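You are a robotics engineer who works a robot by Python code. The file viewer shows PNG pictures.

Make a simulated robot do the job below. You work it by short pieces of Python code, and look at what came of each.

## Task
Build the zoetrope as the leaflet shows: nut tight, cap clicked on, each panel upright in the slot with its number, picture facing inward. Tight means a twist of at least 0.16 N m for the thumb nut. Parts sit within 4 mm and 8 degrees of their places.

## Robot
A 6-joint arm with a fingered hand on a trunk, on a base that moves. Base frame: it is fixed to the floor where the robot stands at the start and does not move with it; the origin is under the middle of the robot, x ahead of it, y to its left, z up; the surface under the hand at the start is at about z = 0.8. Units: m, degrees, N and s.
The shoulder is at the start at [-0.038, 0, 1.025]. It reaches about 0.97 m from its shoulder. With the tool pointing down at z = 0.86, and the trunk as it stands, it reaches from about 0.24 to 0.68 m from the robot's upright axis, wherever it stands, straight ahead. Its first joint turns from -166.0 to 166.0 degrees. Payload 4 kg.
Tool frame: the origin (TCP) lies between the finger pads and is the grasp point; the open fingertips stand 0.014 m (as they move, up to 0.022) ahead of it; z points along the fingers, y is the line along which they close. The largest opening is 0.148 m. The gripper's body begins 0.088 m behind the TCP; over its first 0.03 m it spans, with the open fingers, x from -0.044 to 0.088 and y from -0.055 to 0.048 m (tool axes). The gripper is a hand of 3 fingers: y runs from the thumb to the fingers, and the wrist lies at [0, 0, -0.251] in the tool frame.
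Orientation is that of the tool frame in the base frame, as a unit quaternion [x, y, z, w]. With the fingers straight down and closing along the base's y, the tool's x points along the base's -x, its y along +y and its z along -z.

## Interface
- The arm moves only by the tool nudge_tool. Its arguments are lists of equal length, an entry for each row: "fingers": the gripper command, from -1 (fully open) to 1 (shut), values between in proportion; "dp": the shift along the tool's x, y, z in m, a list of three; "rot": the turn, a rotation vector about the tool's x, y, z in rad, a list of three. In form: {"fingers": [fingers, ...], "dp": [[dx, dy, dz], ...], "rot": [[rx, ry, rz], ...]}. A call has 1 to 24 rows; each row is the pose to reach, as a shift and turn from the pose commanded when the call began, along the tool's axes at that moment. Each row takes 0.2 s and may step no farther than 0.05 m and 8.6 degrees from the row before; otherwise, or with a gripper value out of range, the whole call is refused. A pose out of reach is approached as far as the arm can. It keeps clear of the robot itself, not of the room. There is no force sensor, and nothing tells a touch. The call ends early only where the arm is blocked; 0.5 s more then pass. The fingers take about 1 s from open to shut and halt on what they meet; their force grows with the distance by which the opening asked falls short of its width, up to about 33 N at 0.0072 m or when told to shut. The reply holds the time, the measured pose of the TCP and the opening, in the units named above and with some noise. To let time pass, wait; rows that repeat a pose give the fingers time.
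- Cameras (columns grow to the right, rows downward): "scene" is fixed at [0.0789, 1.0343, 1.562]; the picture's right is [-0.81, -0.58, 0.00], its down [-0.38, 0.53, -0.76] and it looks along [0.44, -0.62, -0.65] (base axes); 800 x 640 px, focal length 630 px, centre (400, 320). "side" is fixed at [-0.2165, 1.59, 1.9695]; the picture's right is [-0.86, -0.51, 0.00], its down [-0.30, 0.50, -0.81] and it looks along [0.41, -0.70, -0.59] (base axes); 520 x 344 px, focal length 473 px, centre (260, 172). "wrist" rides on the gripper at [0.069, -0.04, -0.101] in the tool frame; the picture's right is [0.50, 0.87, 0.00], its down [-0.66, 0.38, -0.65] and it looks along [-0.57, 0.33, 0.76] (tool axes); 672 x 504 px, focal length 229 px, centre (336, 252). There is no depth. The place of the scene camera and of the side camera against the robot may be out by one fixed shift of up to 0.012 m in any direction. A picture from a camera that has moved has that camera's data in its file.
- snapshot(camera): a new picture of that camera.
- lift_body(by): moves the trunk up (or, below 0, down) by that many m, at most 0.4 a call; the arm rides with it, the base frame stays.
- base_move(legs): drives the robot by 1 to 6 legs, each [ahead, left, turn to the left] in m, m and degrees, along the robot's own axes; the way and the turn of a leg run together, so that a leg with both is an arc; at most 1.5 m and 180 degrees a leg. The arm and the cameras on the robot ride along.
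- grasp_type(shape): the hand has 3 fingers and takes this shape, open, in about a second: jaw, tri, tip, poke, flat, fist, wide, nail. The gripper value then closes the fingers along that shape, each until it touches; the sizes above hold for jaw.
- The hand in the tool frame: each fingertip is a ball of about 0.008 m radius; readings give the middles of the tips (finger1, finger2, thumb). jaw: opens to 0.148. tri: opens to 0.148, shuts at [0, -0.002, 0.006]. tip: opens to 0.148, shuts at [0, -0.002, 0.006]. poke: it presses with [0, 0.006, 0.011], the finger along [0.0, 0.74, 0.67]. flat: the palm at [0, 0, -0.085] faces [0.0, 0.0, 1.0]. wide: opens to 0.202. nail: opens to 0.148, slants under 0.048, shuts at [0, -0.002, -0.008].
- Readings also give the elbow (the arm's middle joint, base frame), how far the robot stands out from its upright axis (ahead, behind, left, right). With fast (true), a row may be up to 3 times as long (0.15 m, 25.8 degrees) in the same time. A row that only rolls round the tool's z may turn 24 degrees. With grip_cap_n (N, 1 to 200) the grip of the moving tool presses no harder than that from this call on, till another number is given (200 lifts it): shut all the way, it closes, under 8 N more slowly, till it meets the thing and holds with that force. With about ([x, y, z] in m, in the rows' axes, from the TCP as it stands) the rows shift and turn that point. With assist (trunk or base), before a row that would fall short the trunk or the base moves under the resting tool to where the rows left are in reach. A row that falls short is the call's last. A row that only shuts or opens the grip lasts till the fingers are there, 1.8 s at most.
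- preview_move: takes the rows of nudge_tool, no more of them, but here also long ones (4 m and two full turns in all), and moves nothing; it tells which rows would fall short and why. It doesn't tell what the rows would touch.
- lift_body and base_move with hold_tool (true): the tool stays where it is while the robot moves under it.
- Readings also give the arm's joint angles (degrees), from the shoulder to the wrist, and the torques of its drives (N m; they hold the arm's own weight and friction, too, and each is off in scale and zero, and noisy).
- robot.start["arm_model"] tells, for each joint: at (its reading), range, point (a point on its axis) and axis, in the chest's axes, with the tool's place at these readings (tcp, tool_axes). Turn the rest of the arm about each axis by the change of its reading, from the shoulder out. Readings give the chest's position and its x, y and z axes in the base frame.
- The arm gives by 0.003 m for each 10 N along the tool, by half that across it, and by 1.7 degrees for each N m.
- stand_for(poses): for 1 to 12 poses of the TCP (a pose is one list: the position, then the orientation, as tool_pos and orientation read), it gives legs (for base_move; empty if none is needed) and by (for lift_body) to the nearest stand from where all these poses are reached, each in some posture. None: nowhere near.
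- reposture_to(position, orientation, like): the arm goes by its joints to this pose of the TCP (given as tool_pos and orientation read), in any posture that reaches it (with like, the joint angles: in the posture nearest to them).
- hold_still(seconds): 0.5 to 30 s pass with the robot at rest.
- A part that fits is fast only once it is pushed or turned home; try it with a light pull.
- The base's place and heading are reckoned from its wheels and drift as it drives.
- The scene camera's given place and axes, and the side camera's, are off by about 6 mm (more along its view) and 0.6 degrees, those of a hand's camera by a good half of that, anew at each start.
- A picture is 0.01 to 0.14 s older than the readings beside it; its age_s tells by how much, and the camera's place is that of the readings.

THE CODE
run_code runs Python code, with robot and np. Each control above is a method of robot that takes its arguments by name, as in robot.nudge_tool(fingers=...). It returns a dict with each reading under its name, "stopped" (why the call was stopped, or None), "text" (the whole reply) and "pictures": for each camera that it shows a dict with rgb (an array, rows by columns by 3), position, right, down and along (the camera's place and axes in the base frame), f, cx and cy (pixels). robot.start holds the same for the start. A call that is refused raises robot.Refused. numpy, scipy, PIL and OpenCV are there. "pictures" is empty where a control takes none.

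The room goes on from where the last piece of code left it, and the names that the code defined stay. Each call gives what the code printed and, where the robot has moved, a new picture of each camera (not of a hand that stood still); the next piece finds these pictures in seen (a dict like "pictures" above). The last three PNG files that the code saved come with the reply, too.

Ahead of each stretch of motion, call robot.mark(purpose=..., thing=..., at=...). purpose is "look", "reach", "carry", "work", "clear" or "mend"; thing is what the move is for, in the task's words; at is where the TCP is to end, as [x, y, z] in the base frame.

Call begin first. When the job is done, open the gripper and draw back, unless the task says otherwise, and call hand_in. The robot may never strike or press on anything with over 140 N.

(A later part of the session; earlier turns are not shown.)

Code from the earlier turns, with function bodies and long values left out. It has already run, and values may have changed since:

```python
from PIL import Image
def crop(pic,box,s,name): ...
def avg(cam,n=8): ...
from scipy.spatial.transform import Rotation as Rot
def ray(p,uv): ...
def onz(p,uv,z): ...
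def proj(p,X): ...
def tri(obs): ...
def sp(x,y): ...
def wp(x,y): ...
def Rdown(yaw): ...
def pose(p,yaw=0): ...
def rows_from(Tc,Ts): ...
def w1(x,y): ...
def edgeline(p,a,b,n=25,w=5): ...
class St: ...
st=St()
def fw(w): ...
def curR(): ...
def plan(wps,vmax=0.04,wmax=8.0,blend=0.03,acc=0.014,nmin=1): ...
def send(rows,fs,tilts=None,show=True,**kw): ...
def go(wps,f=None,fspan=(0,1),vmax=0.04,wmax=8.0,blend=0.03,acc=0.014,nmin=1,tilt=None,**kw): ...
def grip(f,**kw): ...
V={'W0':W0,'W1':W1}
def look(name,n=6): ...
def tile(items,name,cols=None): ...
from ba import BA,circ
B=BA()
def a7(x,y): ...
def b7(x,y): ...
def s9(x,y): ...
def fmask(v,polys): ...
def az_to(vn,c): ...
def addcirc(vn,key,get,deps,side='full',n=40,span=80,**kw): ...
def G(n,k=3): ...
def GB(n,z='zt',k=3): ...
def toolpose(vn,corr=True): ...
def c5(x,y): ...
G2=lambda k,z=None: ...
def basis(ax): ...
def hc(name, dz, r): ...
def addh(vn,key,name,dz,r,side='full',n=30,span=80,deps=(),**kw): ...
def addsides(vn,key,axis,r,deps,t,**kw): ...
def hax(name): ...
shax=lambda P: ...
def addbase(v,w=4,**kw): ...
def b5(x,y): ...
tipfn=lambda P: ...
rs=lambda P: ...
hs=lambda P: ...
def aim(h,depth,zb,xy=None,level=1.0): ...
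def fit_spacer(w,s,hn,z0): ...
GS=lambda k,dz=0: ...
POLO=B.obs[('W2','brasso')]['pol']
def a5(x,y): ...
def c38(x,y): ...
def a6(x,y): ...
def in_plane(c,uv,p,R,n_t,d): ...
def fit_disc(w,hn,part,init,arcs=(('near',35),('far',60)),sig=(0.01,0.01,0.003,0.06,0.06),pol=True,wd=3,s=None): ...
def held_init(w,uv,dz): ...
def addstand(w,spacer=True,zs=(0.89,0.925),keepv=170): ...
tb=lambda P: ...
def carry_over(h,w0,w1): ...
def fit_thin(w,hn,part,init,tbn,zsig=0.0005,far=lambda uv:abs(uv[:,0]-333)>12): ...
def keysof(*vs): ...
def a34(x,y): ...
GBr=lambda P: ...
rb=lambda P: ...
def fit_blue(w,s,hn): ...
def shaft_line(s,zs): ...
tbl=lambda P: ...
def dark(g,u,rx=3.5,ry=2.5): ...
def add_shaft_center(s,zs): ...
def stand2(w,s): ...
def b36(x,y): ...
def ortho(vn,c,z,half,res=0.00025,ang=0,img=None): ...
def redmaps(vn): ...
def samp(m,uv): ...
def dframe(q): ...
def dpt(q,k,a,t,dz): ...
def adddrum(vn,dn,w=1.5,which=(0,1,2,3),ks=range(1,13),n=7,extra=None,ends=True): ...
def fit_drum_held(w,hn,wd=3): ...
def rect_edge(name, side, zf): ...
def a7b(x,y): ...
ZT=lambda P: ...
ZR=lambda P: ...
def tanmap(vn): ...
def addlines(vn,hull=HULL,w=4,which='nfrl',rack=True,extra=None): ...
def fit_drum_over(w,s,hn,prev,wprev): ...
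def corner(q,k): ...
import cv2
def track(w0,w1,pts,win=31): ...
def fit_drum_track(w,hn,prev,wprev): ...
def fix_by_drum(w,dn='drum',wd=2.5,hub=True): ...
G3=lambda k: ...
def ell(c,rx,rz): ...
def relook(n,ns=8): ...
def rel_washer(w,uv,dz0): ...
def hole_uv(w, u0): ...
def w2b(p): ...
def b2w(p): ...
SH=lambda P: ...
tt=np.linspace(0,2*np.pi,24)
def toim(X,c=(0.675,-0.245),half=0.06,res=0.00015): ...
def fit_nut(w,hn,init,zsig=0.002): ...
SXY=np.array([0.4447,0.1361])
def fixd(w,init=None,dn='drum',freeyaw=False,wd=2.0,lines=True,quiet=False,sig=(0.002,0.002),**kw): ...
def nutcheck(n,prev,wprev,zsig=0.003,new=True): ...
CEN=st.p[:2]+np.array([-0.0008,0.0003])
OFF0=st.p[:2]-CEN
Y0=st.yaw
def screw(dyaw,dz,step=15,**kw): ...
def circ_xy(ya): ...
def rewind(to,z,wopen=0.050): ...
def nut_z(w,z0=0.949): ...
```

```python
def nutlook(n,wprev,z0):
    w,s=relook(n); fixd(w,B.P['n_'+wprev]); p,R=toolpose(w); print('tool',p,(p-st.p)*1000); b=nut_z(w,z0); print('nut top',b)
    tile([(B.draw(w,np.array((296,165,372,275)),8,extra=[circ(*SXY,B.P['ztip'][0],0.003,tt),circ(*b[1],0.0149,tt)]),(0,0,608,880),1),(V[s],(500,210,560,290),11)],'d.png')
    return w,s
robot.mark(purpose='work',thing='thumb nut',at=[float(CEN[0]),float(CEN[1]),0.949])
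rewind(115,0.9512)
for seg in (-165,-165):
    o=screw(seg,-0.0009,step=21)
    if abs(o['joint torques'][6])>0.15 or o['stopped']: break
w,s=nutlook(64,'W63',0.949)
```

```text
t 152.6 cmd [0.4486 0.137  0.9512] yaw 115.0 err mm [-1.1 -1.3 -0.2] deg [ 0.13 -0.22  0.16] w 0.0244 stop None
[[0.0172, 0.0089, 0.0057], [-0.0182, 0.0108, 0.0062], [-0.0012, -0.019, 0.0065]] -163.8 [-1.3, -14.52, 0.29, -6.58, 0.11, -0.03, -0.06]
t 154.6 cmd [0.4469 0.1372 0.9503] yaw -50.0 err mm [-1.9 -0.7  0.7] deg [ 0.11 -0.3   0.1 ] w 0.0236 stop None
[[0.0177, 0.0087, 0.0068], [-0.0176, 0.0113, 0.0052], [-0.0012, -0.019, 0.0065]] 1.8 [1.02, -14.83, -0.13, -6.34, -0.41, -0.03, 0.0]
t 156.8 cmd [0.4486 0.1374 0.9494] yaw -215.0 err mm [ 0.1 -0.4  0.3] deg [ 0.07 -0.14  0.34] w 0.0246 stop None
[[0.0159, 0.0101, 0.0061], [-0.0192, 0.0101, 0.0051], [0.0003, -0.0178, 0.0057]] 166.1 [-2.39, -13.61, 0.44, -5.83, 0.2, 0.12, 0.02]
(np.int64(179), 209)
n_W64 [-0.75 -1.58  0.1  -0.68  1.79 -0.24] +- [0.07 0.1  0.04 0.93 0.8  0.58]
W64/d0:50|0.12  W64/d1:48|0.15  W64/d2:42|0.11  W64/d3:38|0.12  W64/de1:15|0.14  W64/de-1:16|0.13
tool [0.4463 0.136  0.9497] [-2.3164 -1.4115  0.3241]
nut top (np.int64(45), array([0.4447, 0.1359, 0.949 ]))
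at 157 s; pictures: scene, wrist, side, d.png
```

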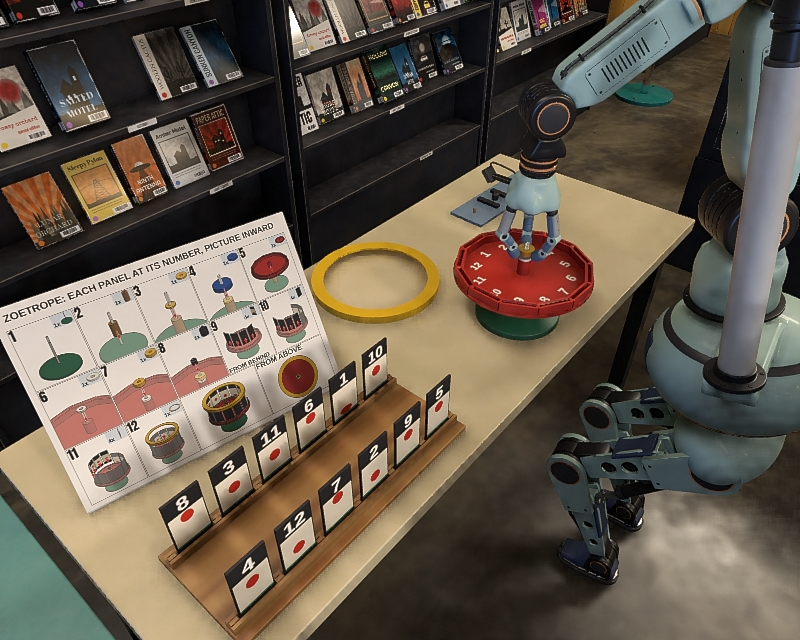

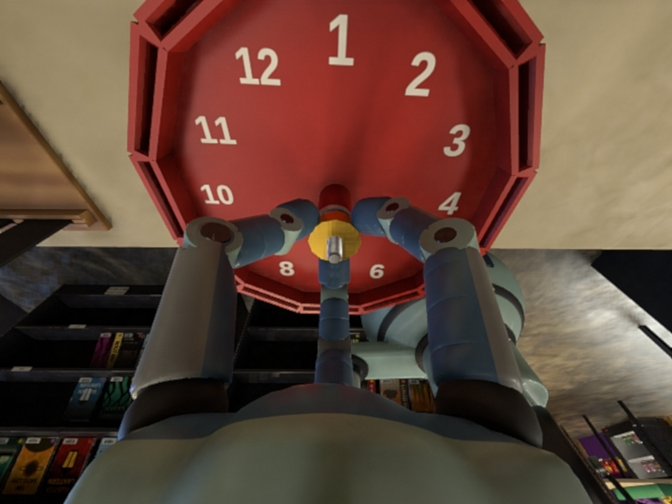

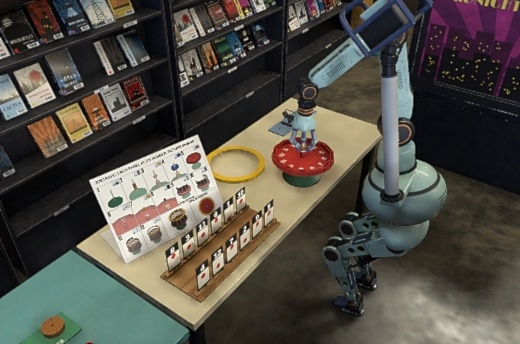

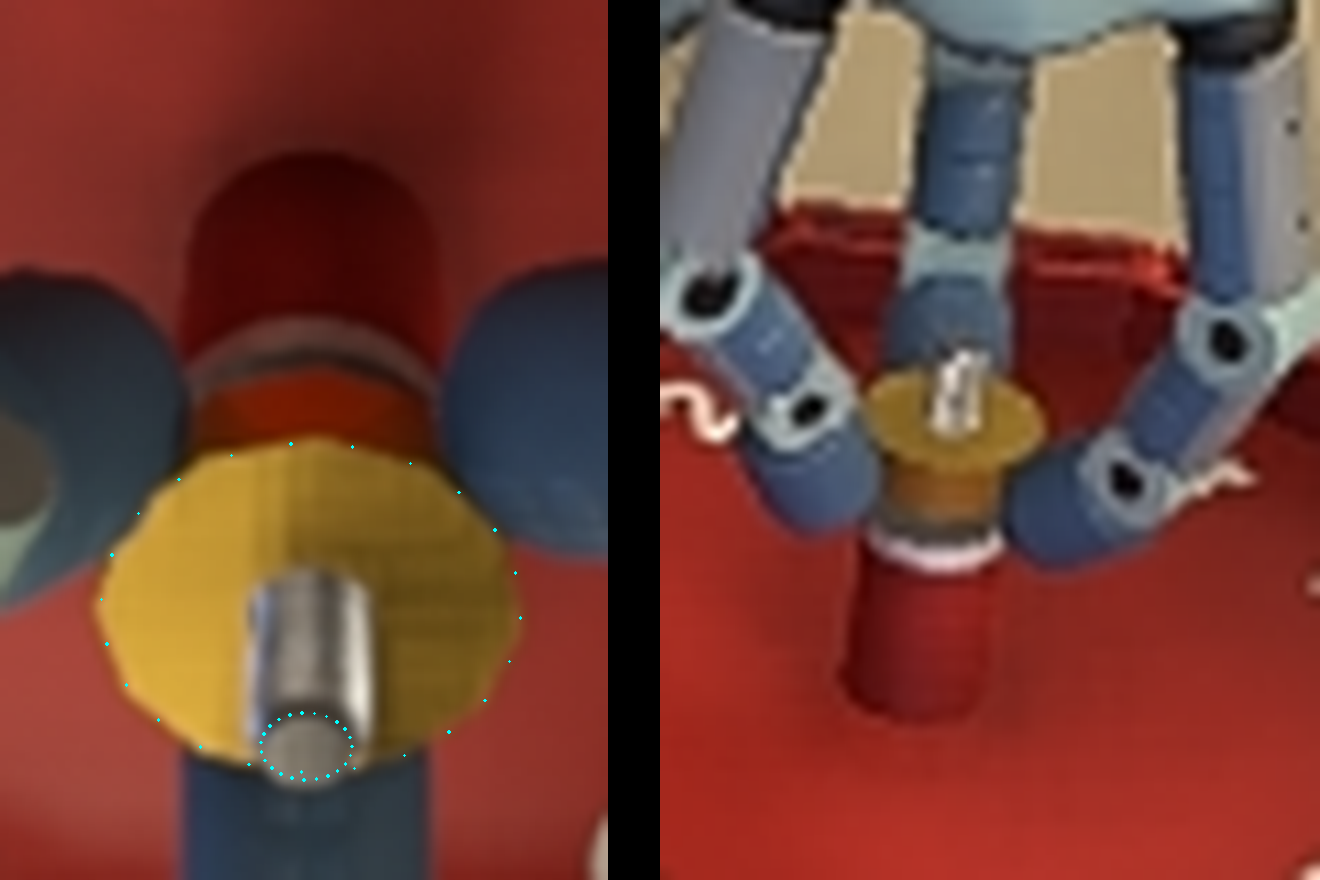

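```python
robot.mark(purpose='work',thing='thumb nut',at=[float(CEN[0]),float(CEN[1]),0.947])
rewind(115,0.9505)
for seg in (-110,-110,-110):
    o=screw(seg,-0.0011,step=19)
    if abs(o['joint torques'][6])>0.12 or o['stopped']: break
w,s=nutlook(65,'W64',0.948)
```

```text
t 163.5 cmd [0.4486 0.137  0.9505] yaw 115.0 err mm [-1.4 -2.2 -1. ] deg [ 0.1  -0.06 -0.09] w 0.0252 stop None
[[0.0156, 0.0094, 0.0062], [-0.0187, 0.011, 0.0054], [-0.0002, -0.019, 0.0044]] -163.7 [-1.05, -14.51, -0.1, -6.23, 0.14, 0.13, -0.01]
t 165.2 cmd [0.4473 0.1365 0.9494] yaw 5.0 err mm [-3.9 -1.4  0. ] deg [ 0.12 -0.11  0.16] w 0.0244 stop None
[[0.0156, 0.0094, 0.0062], [-0.0181, 0.0108, 0.0053], [-0.0002, -0.019, 0.0044]] -53.5 [0.7, -15.35, 0.12, -7.99, -0.45, -0.47, 0.03]
t 166.8 cmd [0.4473 0.1379 0.9483] yaw -105.0 err mm [-1.5  0.7  0.8] deg [ 0.18  0.14 -0.11] w 0.0243 stop None
[[0.0156, 0.0094, 0.0062], [-0.0179, 0.0098, 0.0044], [0.0003, -0.019, 0.0063]] 56.9 [0.43, -13.72, -0.11, -5.74, -0.32, 0.18, -0.02]
t 168.3 cmd [0.4486 0.1374 0.9472] yaw -215.0 err mm [-0.7 -1.9 -0.2] deg [ 0.29 -0.21 -0.02] w 0.0243 stop None
[[0.0152, 0.0097, 0.0063], [-0.0179, 0.0098, 0.0044], [0.0003, -0.019, 0.0063]] 166.3 [-2.11, -12.61, 0.0, -4.39, 0.16, 0.25, 0.05]
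(np.int64(177), 202)
n_W65 [-1.31 -1.49  0.45 -0.11  1.01 -0.97] +- [0.07 0.1  0.04 0.93 0.83 0.59]
W65/d0:48|0.10  W65/d1:48|0.16  W65/d2:40|0.08  W65/d3:38|0.13  W65/de1:14|0.19  W65/de-1:14|0.12
tool [0.4464 0.1355 0.9482] [-2.1994 -1.9355  0.9907]
nut top (np.int64(49), array([0.4447, 0.136 , 0.9479]))
at 168 s; pictures: scene, wrist, side, d.png
```

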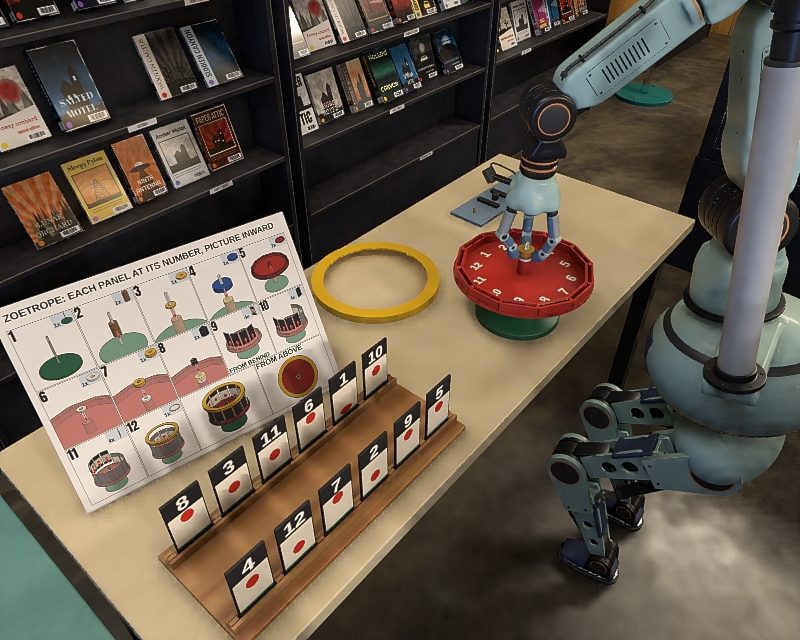

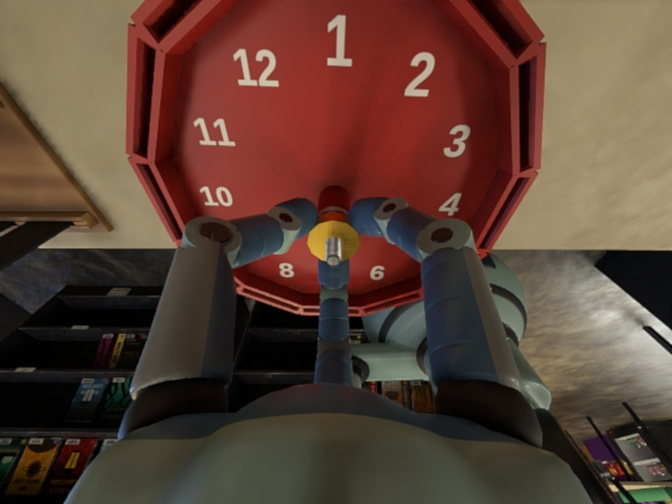

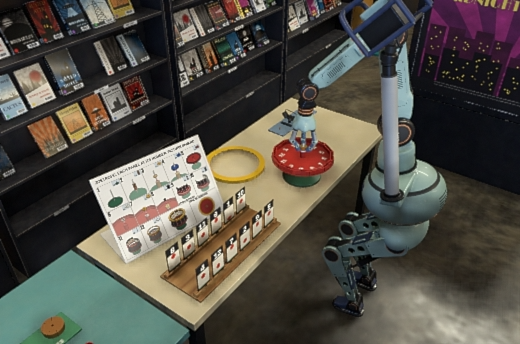

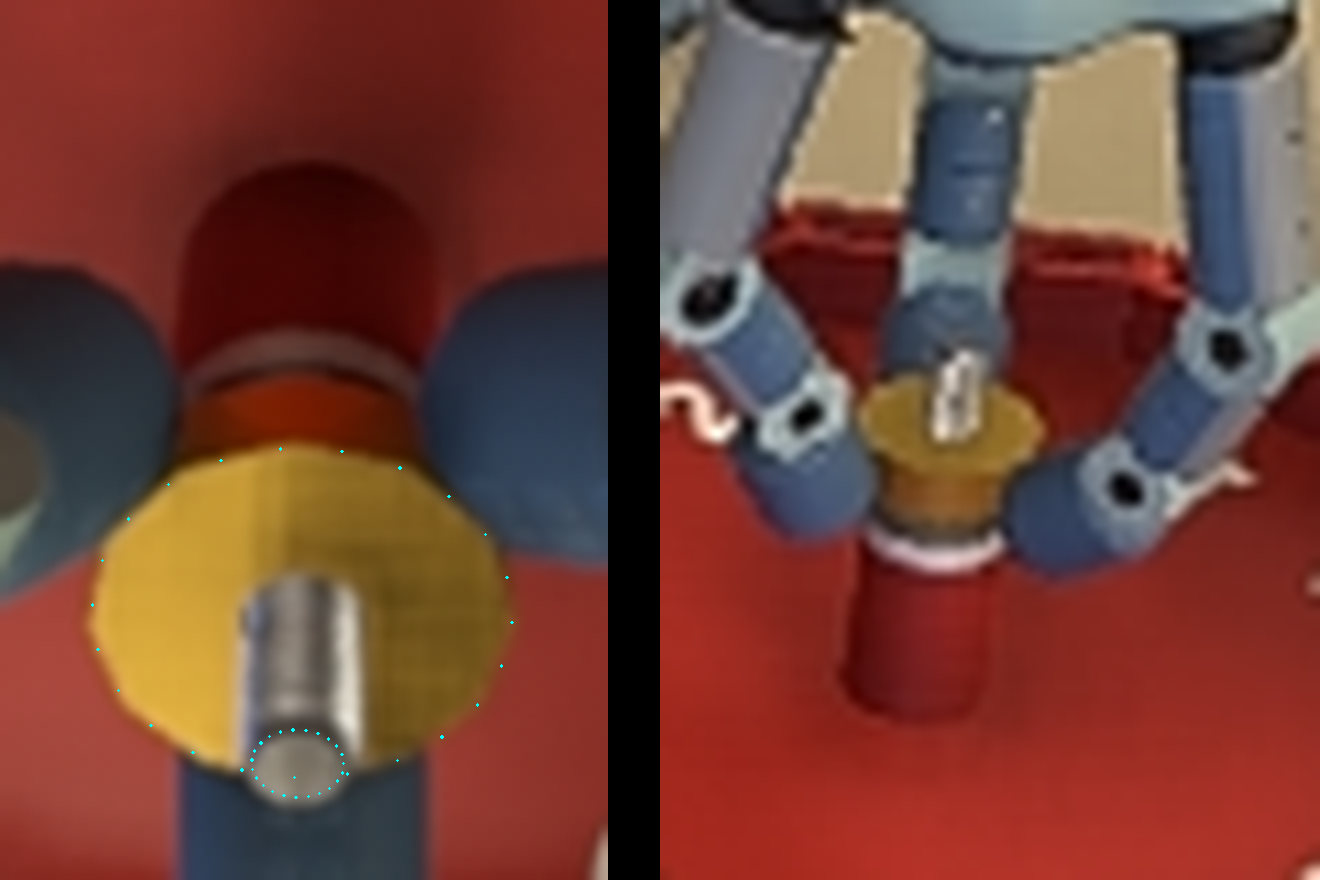

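```python
robot.mark(purpose='work',thing='thumb nut',at=[float(CEN[0]),float(CEN[1]),0.946])
rewind(115,0.9495)
for seg,dz in ((-90,-0.002),(-80,-0.0005),(-80,-0.0004),(-80,-0.0004)):
    o=screw(seg,dz,step=19)
    if abs(o['joint torques'][6])>0.12 or o['stopped']: break
w,s=nutlook(66,'W65',0.947)
```

```text
t 174.3 cmd [0.4486 0.137  0.9495] yaw 115.0 err mm [-2.8 -1.   0.7] deg [ 0.1  -0.06  0.16] w 0.0241 stop None
[[0.0173, 0.0101, 0.0062], [-0.0177, 0.0097, 0.006], [0.0003, -0.019, 0.0063]] -163.8 [-0.67, -14.01, 0.12, -6.35, -0.08, 0.0, -0.09]
t 175.8 cmd [0.4475 0.1364 0.9475] yaw 25.0 err mm [-0.4 -0.6  0.7] deg [ 0.16 -0.2  -0.18] w 0.0252 stop None
[[0.0171, 0.0092, 0.0061], [-0.018, 0.0112, 0.0046], [-0.0001, -0.0188, 0.0049]] -73.3 [-0.84, -12.18, 0.36, -4.89, 0.02, 0.14, -0.03]
t 177.1 cmd [0.4469 0.1373 0.947 ] yaw -55.0 err mm [-2.3 -0.8 -0.1] deg [-0.05 -0.1   0.49] w 0.0252 stop None
[[0.0181, 0.0016, 0.004], [-0.0139, 0.0145, 0.0039], [-0.0001, -0.0188, 0.0049]] 6.6 [0.76, -14.08, 0.33, -7.14, -0.34, -0.36, 0.17]
(np.int64(184), 198)
n_W66 [-1.73 -1.21  1.07 -0.82  1.14 -1.44] +- [0.08 0.09 0.04 0.9  0.82 0.66]
W66/d0:51|0.05  W66/d1:50|0.15  W66/d2:32|0.08  W66/d3:43|0.06  W66/de1:11|0.12  W66/de-1:11|0.10
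tool [0.4443 0.136  0.9475] [-2.5758 -1.3517  0.4955]
nut top (np.int64(50), array([0.4452, 0.1358, 0.9477]))
at 177 s; pictures: scene, wrist, side, d.png
```

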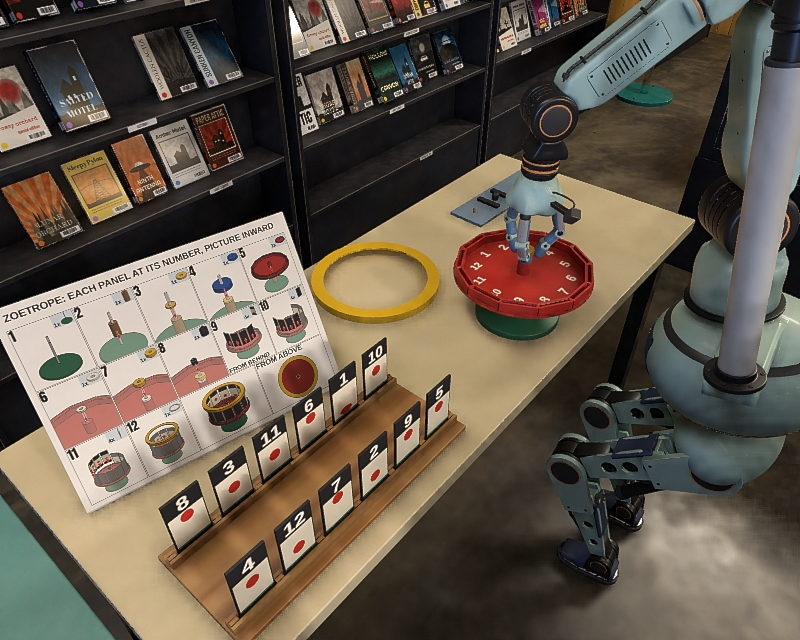

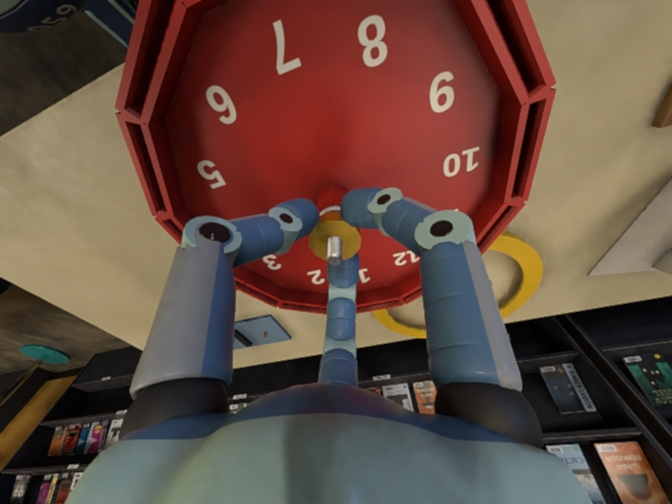

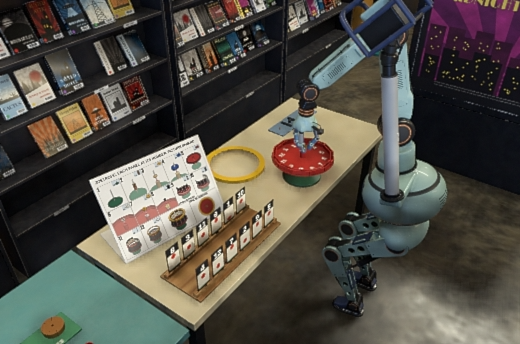

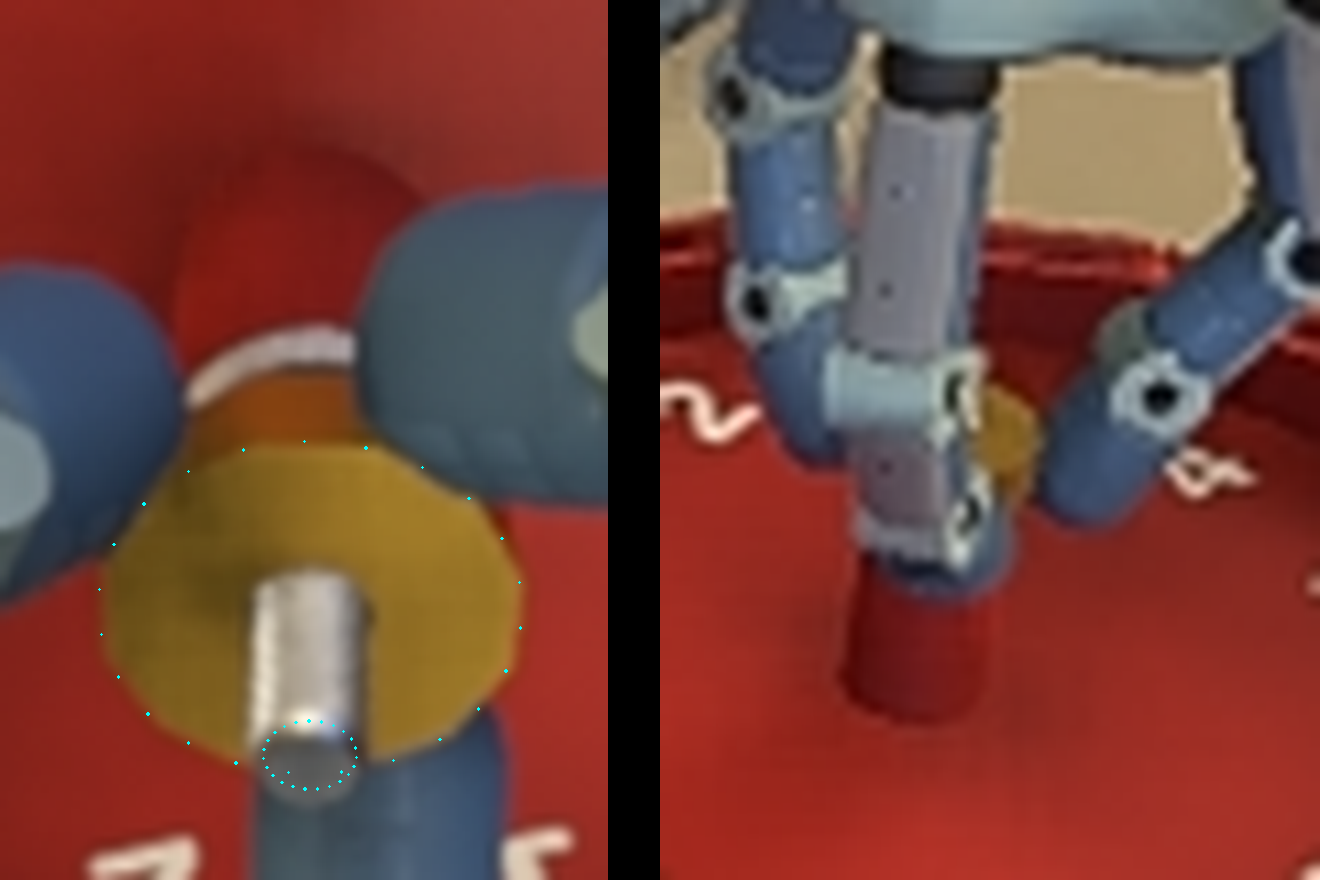

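```python
robot.mark(purpose='work',thing='thumb nut',at=[float(CEN[0]),float(CEN[1]),0.946])
for i in range(3):
    o=screw(-12,-0.0005,step=6,grip_cap_n=22)
    if abs(o['joint torques'][6])>0.27 or o['stopped']: break
w,s=nutlook(67,'W66',0.947)
r=robot.snapshot(camera='side'); print(r['text'], list(r))
```

```text
t 178.0 cmd [0.4469 0.1375 0.9465] yaw -67.0 err mm [-2.8 -0.9 -0.1] deg [-0.19  0.13  0.83] w 0.0252 stop None
[[0.0167, 0.0014, 0.004], [-0.0139, 0.0163, 0.0033], [0.0002, -0.0175, 0.0047]] 18.2 [2.43, -14.32, 0.25, -7.17, -0.61, -0.38, 0.34]
(np.int64(190), 199)
n_W67 [-1.77 -1.44  0.77 -0.8   0.87 -0.34] +- [0.08 0.08 0.04 0.83 0.8  0.54]
W67/d0:52|0.08  W67/d1:44|0.11  W67/d2:31|0.09  W67/d3:41|0.10  W67/de1:15|0.18  W67/de-1:16|0.13
tool [0.4437 0.1359 0.9469] [-3.2124 -1.545   0.4472]
nut top (np.int64(55), array([0.4452, 0.1358, 0.9477]))
taken ['stopped', 'text', 'taken', 'pictures']
at 178 s; pictures: scene, wrist, side, d.png
```

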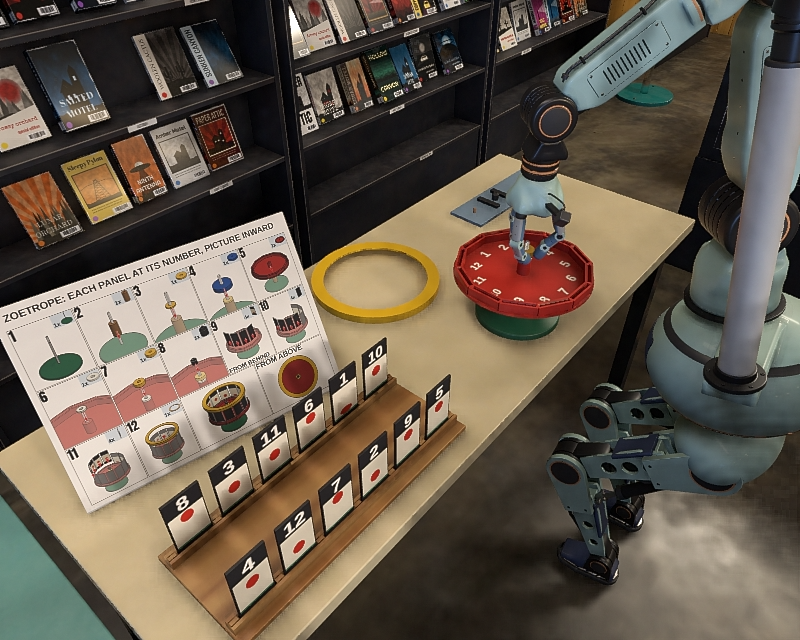

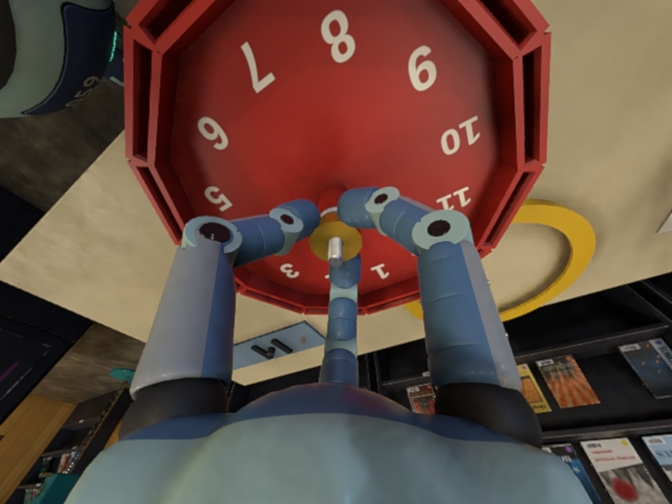

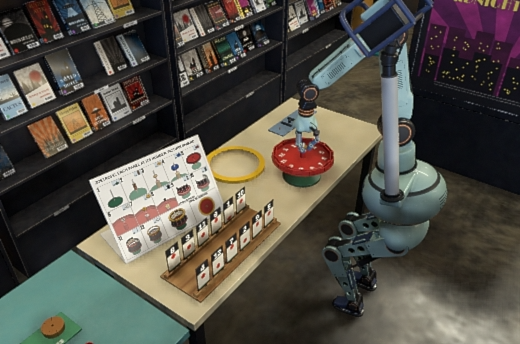

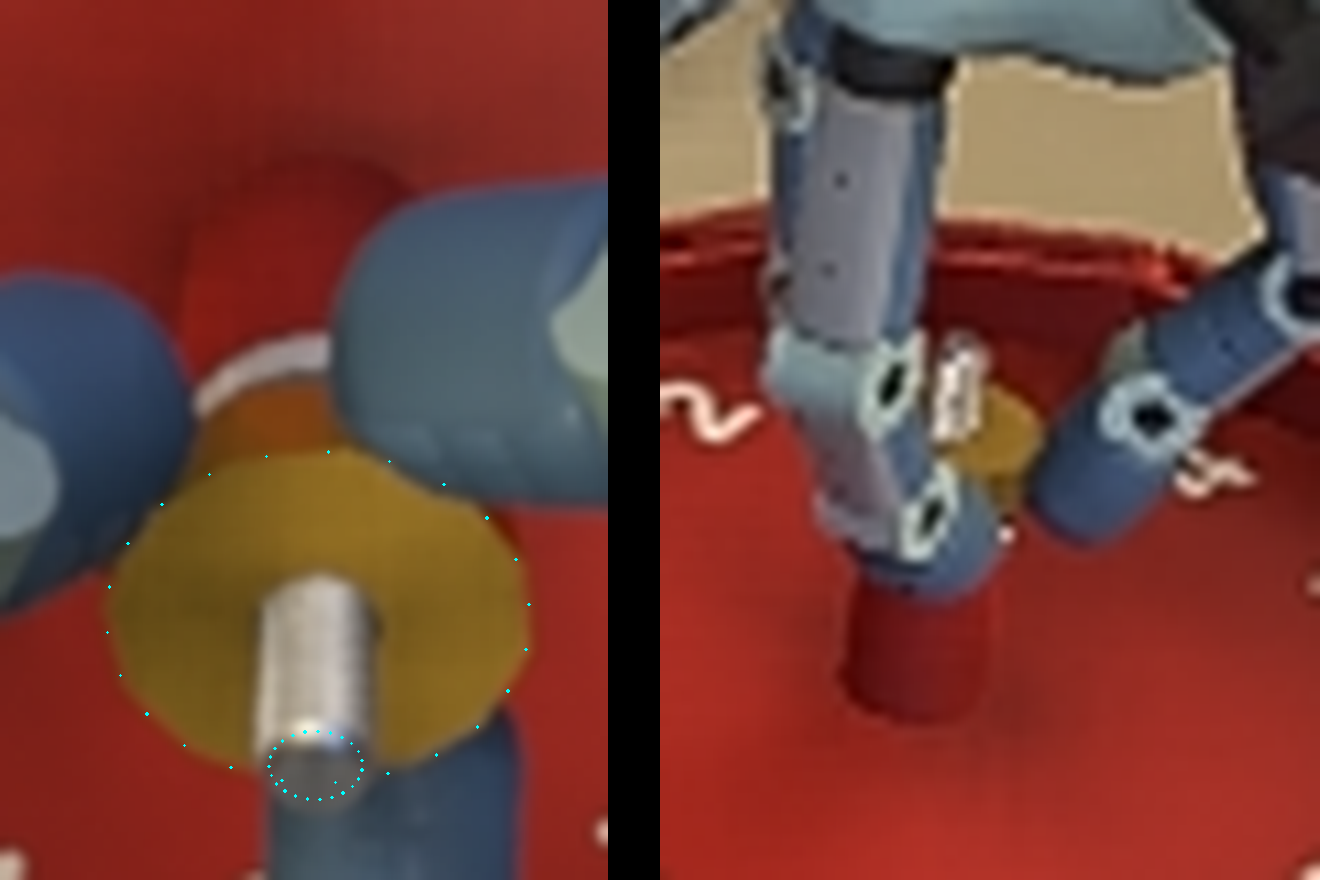

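```python
B.add('cap',[0.6875,-0.2215,0.0092,0.820,0.8245,0.0045],[0.005,0.005,0.002,0.005,0.005,0.002])
ims=[]
for k in ('W54','W55','W56','W3','W4','W11','W13','W14'):
    c=B.cam(k); u=proj(c,np.array([0.6875,-0.2215,0.815])); b=np.array([u[0]-30,u[1]-30,u[0]+30,u[1]+30]).astype(int)
    im=np.clip((V[k]['f32']/255)**0.6*255*1.4,0,255).astype(np.uint8); ims.append((im,tuple(b),8)); print(k,b,np.round(c['position'],3))
tile(ims,'t.png',cols=4)
```

```text
W54 [356 220 416 280] [ 0.585 -0.285  0.947]
W55 [363 241 423 301] [ 0.585 -0.283  0.924]
W56 [361 243 421 303] [ 0.586 -0.282  0.922]
W3 [493 110 553 170] [ 0.603 -0.294  0.953]
W4 [561  94 621 154] [ 0.594 -0.326  0.953]
W11 [173  96 233 156] [ 0.617 -0.188  0.952]
W13 [112 114 172 174] [ 0.618 -0.183  0.908]
W14 [148 104 208 164] [ 0.616 -0.185  0.932]
at 178 s; pictures: t.png
```

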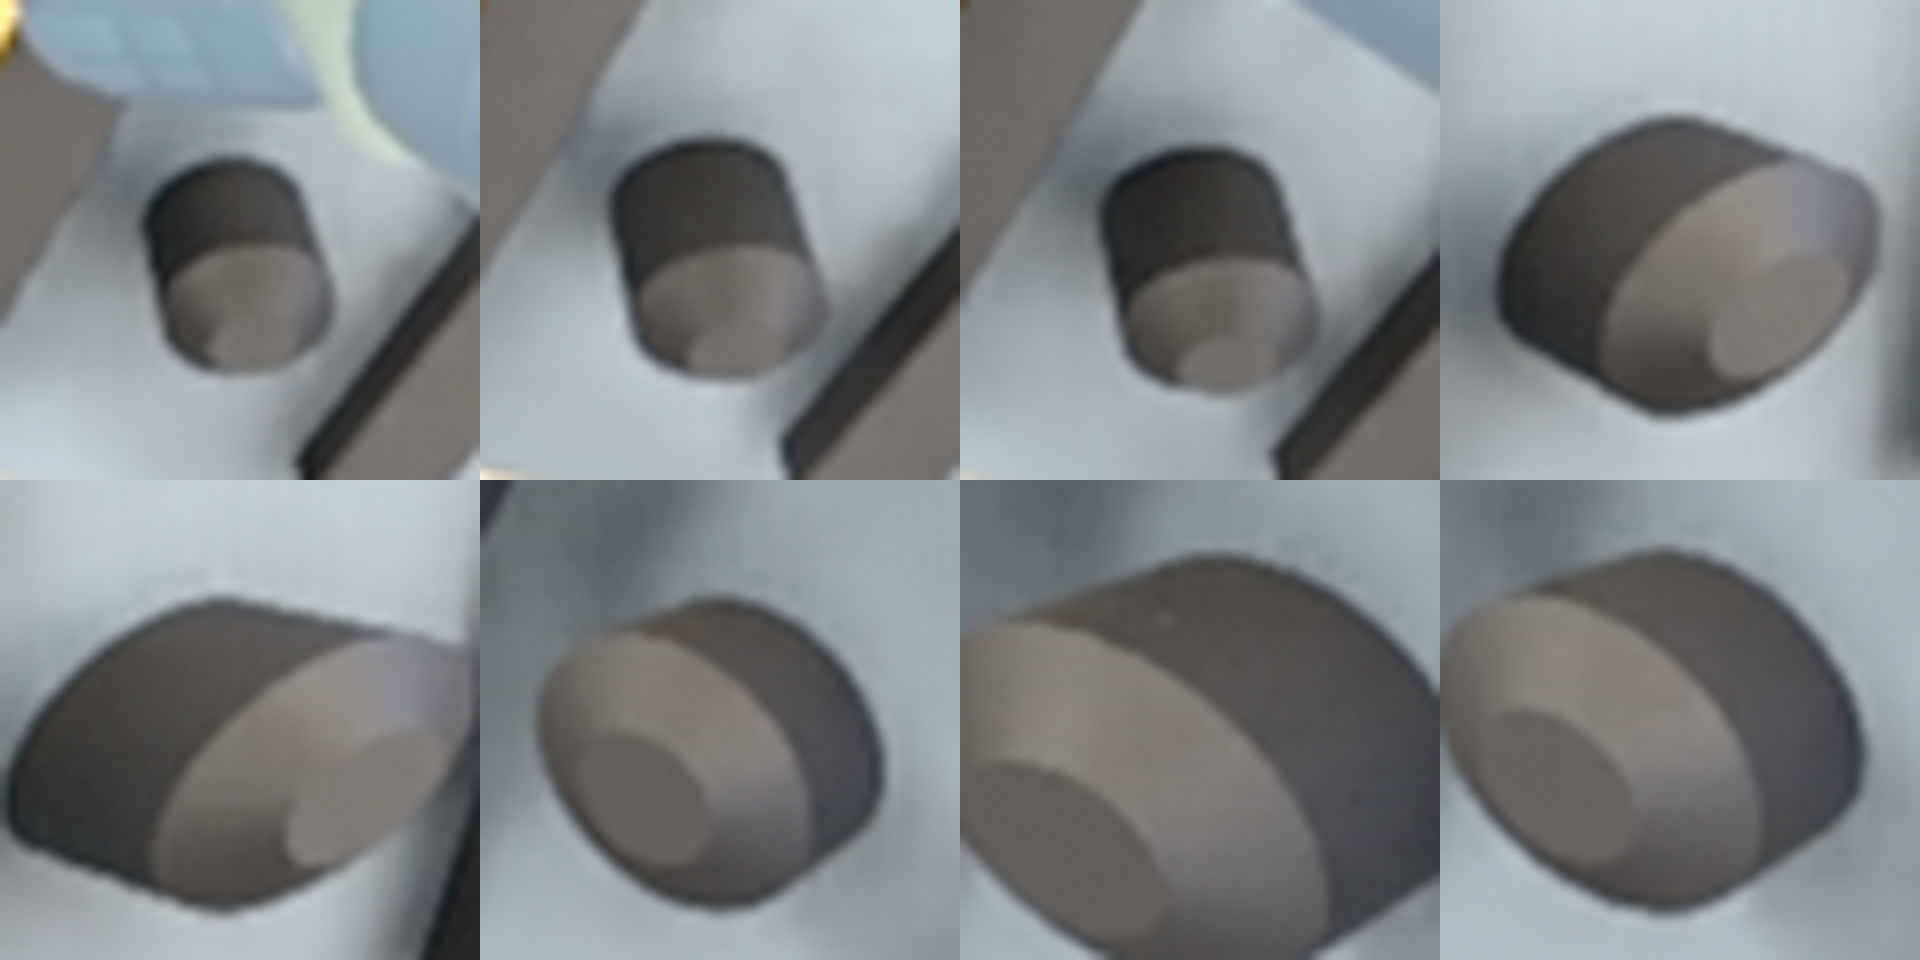

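```python
Cb=lambda P:(P['cap'][0],P['cap'][1],P['ztray'][0],P['cap'][2])
Cs=lambda P:(P['cap'][0],P['cap'][1],P['cap'][3],P['cap'][2])
Ct=lambda P:(P['cap'][0],P['cap'][1],P['cap'][4],P['cap'][5])
# start values from hand-picked top centres
obs=[(B.cam('W55'),np.array([363+(737-480)/8,241+350/8])),(B.cam('W3'),np.array([493+(1778-1440)/8,110+315/8])),(B.cam('W11'),np.array([173+(640-480)/8,96+(797-480)/8])),(B.cam('W14'),np.array([148+(1555-1440)/8,104+(787-480)/8]))]
X,e=tri(obs); print(X,e)
B.add('cap',[X[0],X[1],0.009,X[2]-0.004,X[2],0.0045],[0.005,0.005,0.002,0.005,0.005,0.002])
vs=('W54','W55','W56','W3','W4','W11','W13','W14'); kk=[]
for k in vs:
    addcirc(k,'cb',Cb,['cap','ztray'],'near',n=20,span=75,w=3.5,ming=8)
    addcirc(k,'cs',Cs,['cap'],'near',n=20,span=70,w=3,ming=2)
    addcirc(k,'cf',Cs,['cap'],'far',n=20,span=80,w=3,ming=8)
    addcirc(k,'ct',Ct,['cap'],'near',n=12,span=80,w=2,ming=1.5)
    kk+=[(k,q) for q in ('cb','cs','cf','ct')]
B.run(['cap']+['n_'+k for k in ('W54','W55','W56')],kk+keysof('W54','W55','W56'),ws=(None,None,2,1.5)); B.report(['cap'],kk)
tile([(B.draw(k,np.array(b),8),(0,0,480,480),1) for k,(_,b,_) in zip(vs,ims)],'t.png',cols=4)
```

```text
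[ 0.6894 -0.2218  0.8254] [array([-0.3,  0.2]), array([ 0.2, -0.2]), array([-0.6, -1.5]), array([1.2, 1.6])]
cap [ 690.36 -221.23    8.35  820.27  824.65    4.06] +- [0.04 0.03 0.02 0.05 0.14 0.08]
W54/cb:20|0.65  W54/cs:18|0.11  W54/cf:20|0.10  W54/ct:11|0.13  W55/cb:20|0.48  W55/cs:18|0.10  W55/cf:20|0.23  W55/ct:10|0.14  W56/cb:9|1.25  W56/cs:19|0.98  W56/cf:17|0.62  W56/ct:11|0.68  W3/cb:20|0.12  W3/cs:18|0.52  W3/cf:20|0.18  W3/ct:12|0.28  W4/cb:20|0.20  W4/cs:18|0.52  W4/cf:18|0.42  W4/ct:11|0.51  W11/cb:20|0.10  W11/cs:19|0.32  W11/cf:20|0.27  W11/ct:12|0.08  W13/cb:20|0.76  W13/cs:18|0.54  W13/cf:20|0.79  W13/ct:12|0.75  W14/cb:7|0.70  W14/cs:10|0.87  W14/cf:7|0.68  W14/ct:4|0.94
at 178 s; pictures: t.png
```

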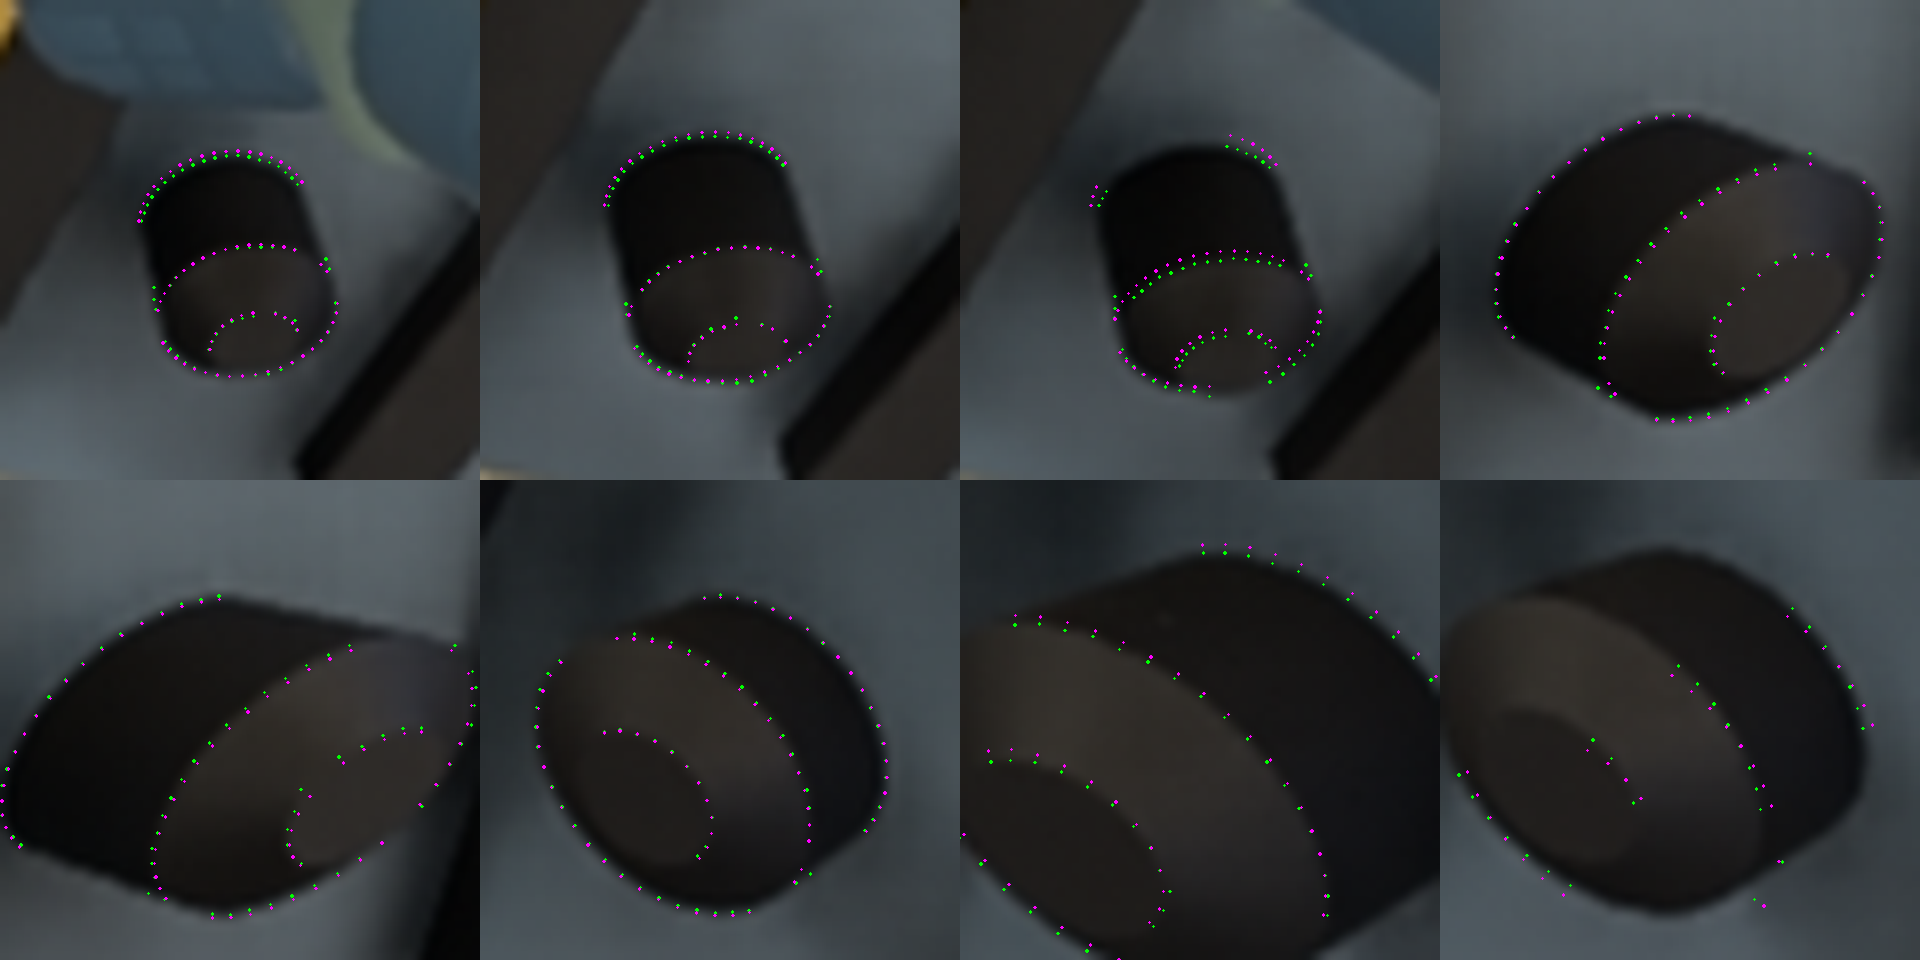

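```python
robot.mark(purpose='clear',thing='thumb nut',at=[0.447,0.137,0.99])
o=grip(fw(0.052),grip_cap_n=10); print(o['fingertips'],o['joint torques'])
c0=w2b([0.6904,-0.2212,0.846])-[0.0010,0.0002,0]
robot.mark(purpose='reach',thing='cap',at=[float(c0[0]),float(c0[1]),0.824])
go([([0.447,0.137,0.992],-68),([0.57,-0.05,0.975],-74),(c0+[0,0,0.03],-79),(c0,-79)],f=fw(0.027),fspan=(0.45,0.5),vmax=0.045,blend=0.04)
print(st.last['fingertips'])
w,s=relook(68)
crop(V[w],(236,140,436,310),5,'d.png')
```

```text
t 179.3 cmd [0.4469 0.1375 0.9465] yaw -67.0 err mm [-0.4 -1.   0.2] deg [-0.06 -0.1   0.  ] w 0.0523 stop None
[[0.0291, 0.0169, 0.0062], [-0.0285, 0.0183, 0.0052], [-0.0002, -0.0336, 0.0058]] [-0.88, -14.72, 0.21, -5.87, -0.02, 0.03, -0.04]
t 182.7 cmd [ 0.6884 -0.2222  0.846 ] yaw -79.0 err mm [-1.   0.1 -0.4] deg [0.38 0.28 0.2 ] w 0.0257 stop None
[[0.0173, 0.0107, 0.0064], [-0.0184, 0.0117, 0.0057], [0.0002, -0.0215, 0.0057]]
at 183 s; pictures: scene, wrist, side, d.png
```

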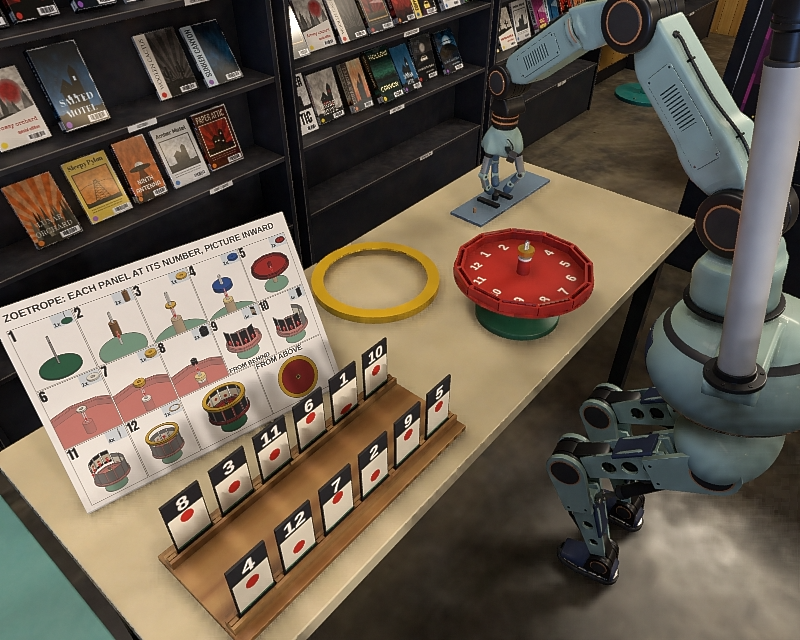

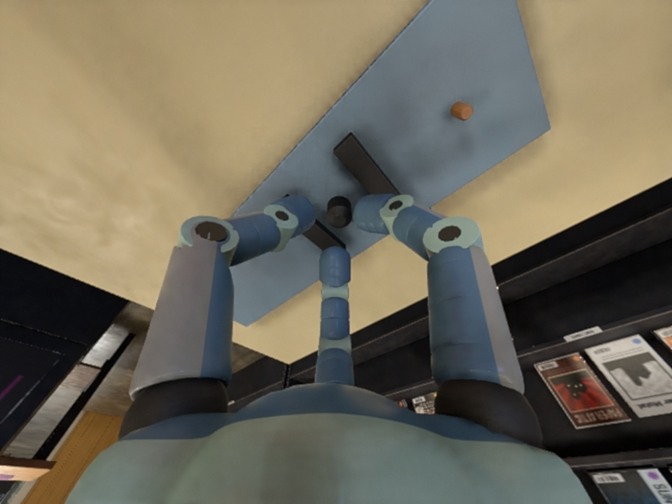

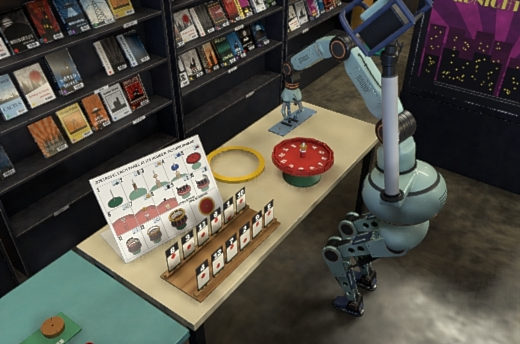

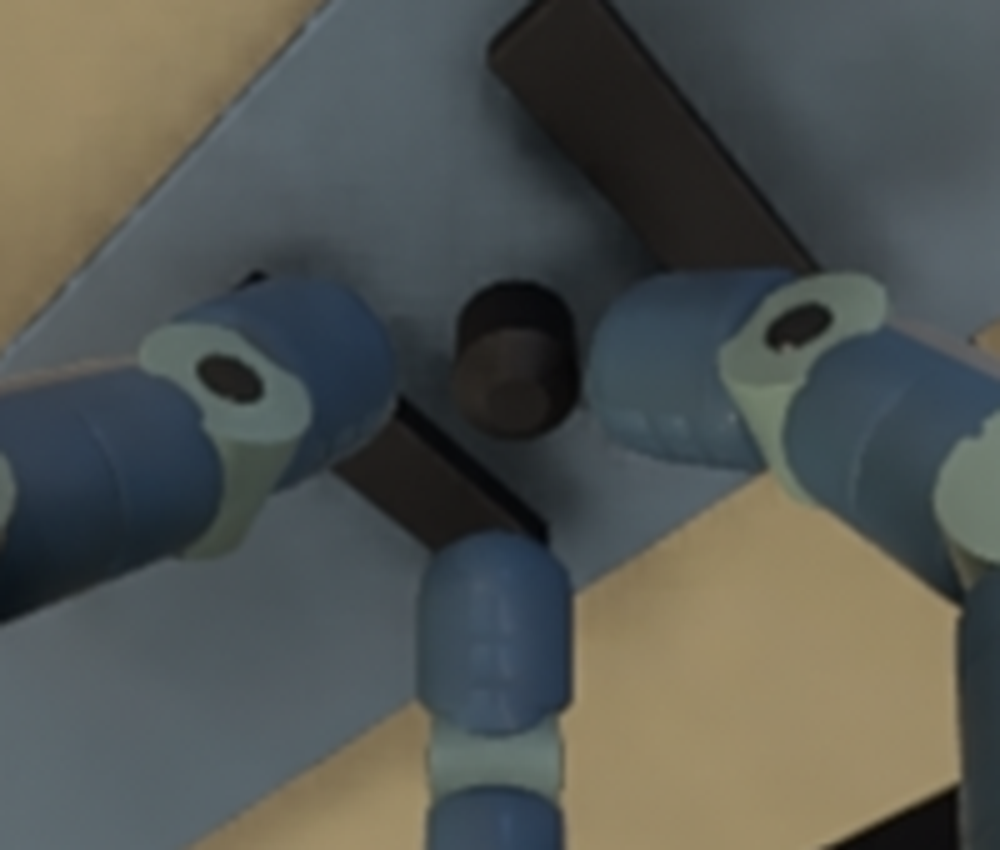

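```python
def cap_static(w,name,uv):
    X=onz(B.cam(w),uv,B.P['cap'][4]); B.add(name,[X[0],X[1],0],[0.005,0.005,0.001])
    addcirc(w,'cb',lambda P:(P[name][0],P[name][1],P['ztray'][0]+0.0004+P[name][2],P['cap'][2]),[name],'near',n=20,span=75,w=3,ming=8)
    addcirc(w,'cs',lambda P:(P[name][0],P[name][1],P['cap'][3]+P[name][2],P['cap'][2]),[name],'near',n=20,span=70,w=2,ming=2)
    addcirc(w,'cf',lambda P:(P[name][0],P[name][1],P['cap'][3]+P[name][2],P['cap'][2]),[name],'far',n=20,span=80,w=3,ming=8)
    kk=[(w,q) for q in ('cb','cs','cf')]; B.run([name],kk); B.report([name],kk)
cap_static(w,'cap2',(339.3,221))
p,R=toolpose(w); print('tool',p,(p-st.p)*1000, (B.P['cap2'][:2]-p[:2])*1000)
C=(0.690,-0.221); im=np.ascontiguousarray(ortho(w,C,0.8133,0.05,res=0.000125)); im=np.clip((im/255)**0.7*255*1.3,0,255).astype(np.uint8)
T2=lambda X:toim(X,C,0.05,0.000125)
for f_ in st.last['fingertips']:
    X=R.apply(f_)+np.r_[B.P['cap2'][:2],0]; cv2.circle(im,T2(X),int(0.005/0.000125),(255,0,255),1)
cv2.circle(im,T2(B.P['cap2']),int(0.0083/0.000125),(0,255,0),1)
cv2.line(im,T2((0.6575,-0.2364)),T2((0.7176,-0.2426)),(0,255,255),1); cv2.line(im,T2((0.661,-0.1945)),T2((0.722,-0.2005)),(0,255,255),1)
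Image.fromarray(im).save('d.png')
```

```text
cap2 [ 690.93 -220.21    0.06] +- [0.26 0.26 0.62]
W68/cb:20|0.10  W68/cs:16|0.24  W68/cf:16|0.11
tool [ 0.6885 -0.222   0.8456] [ 0.1192  0.1997 -0.3551] [2.4446 1.7774]
at 183 s; pictures: d.png
```

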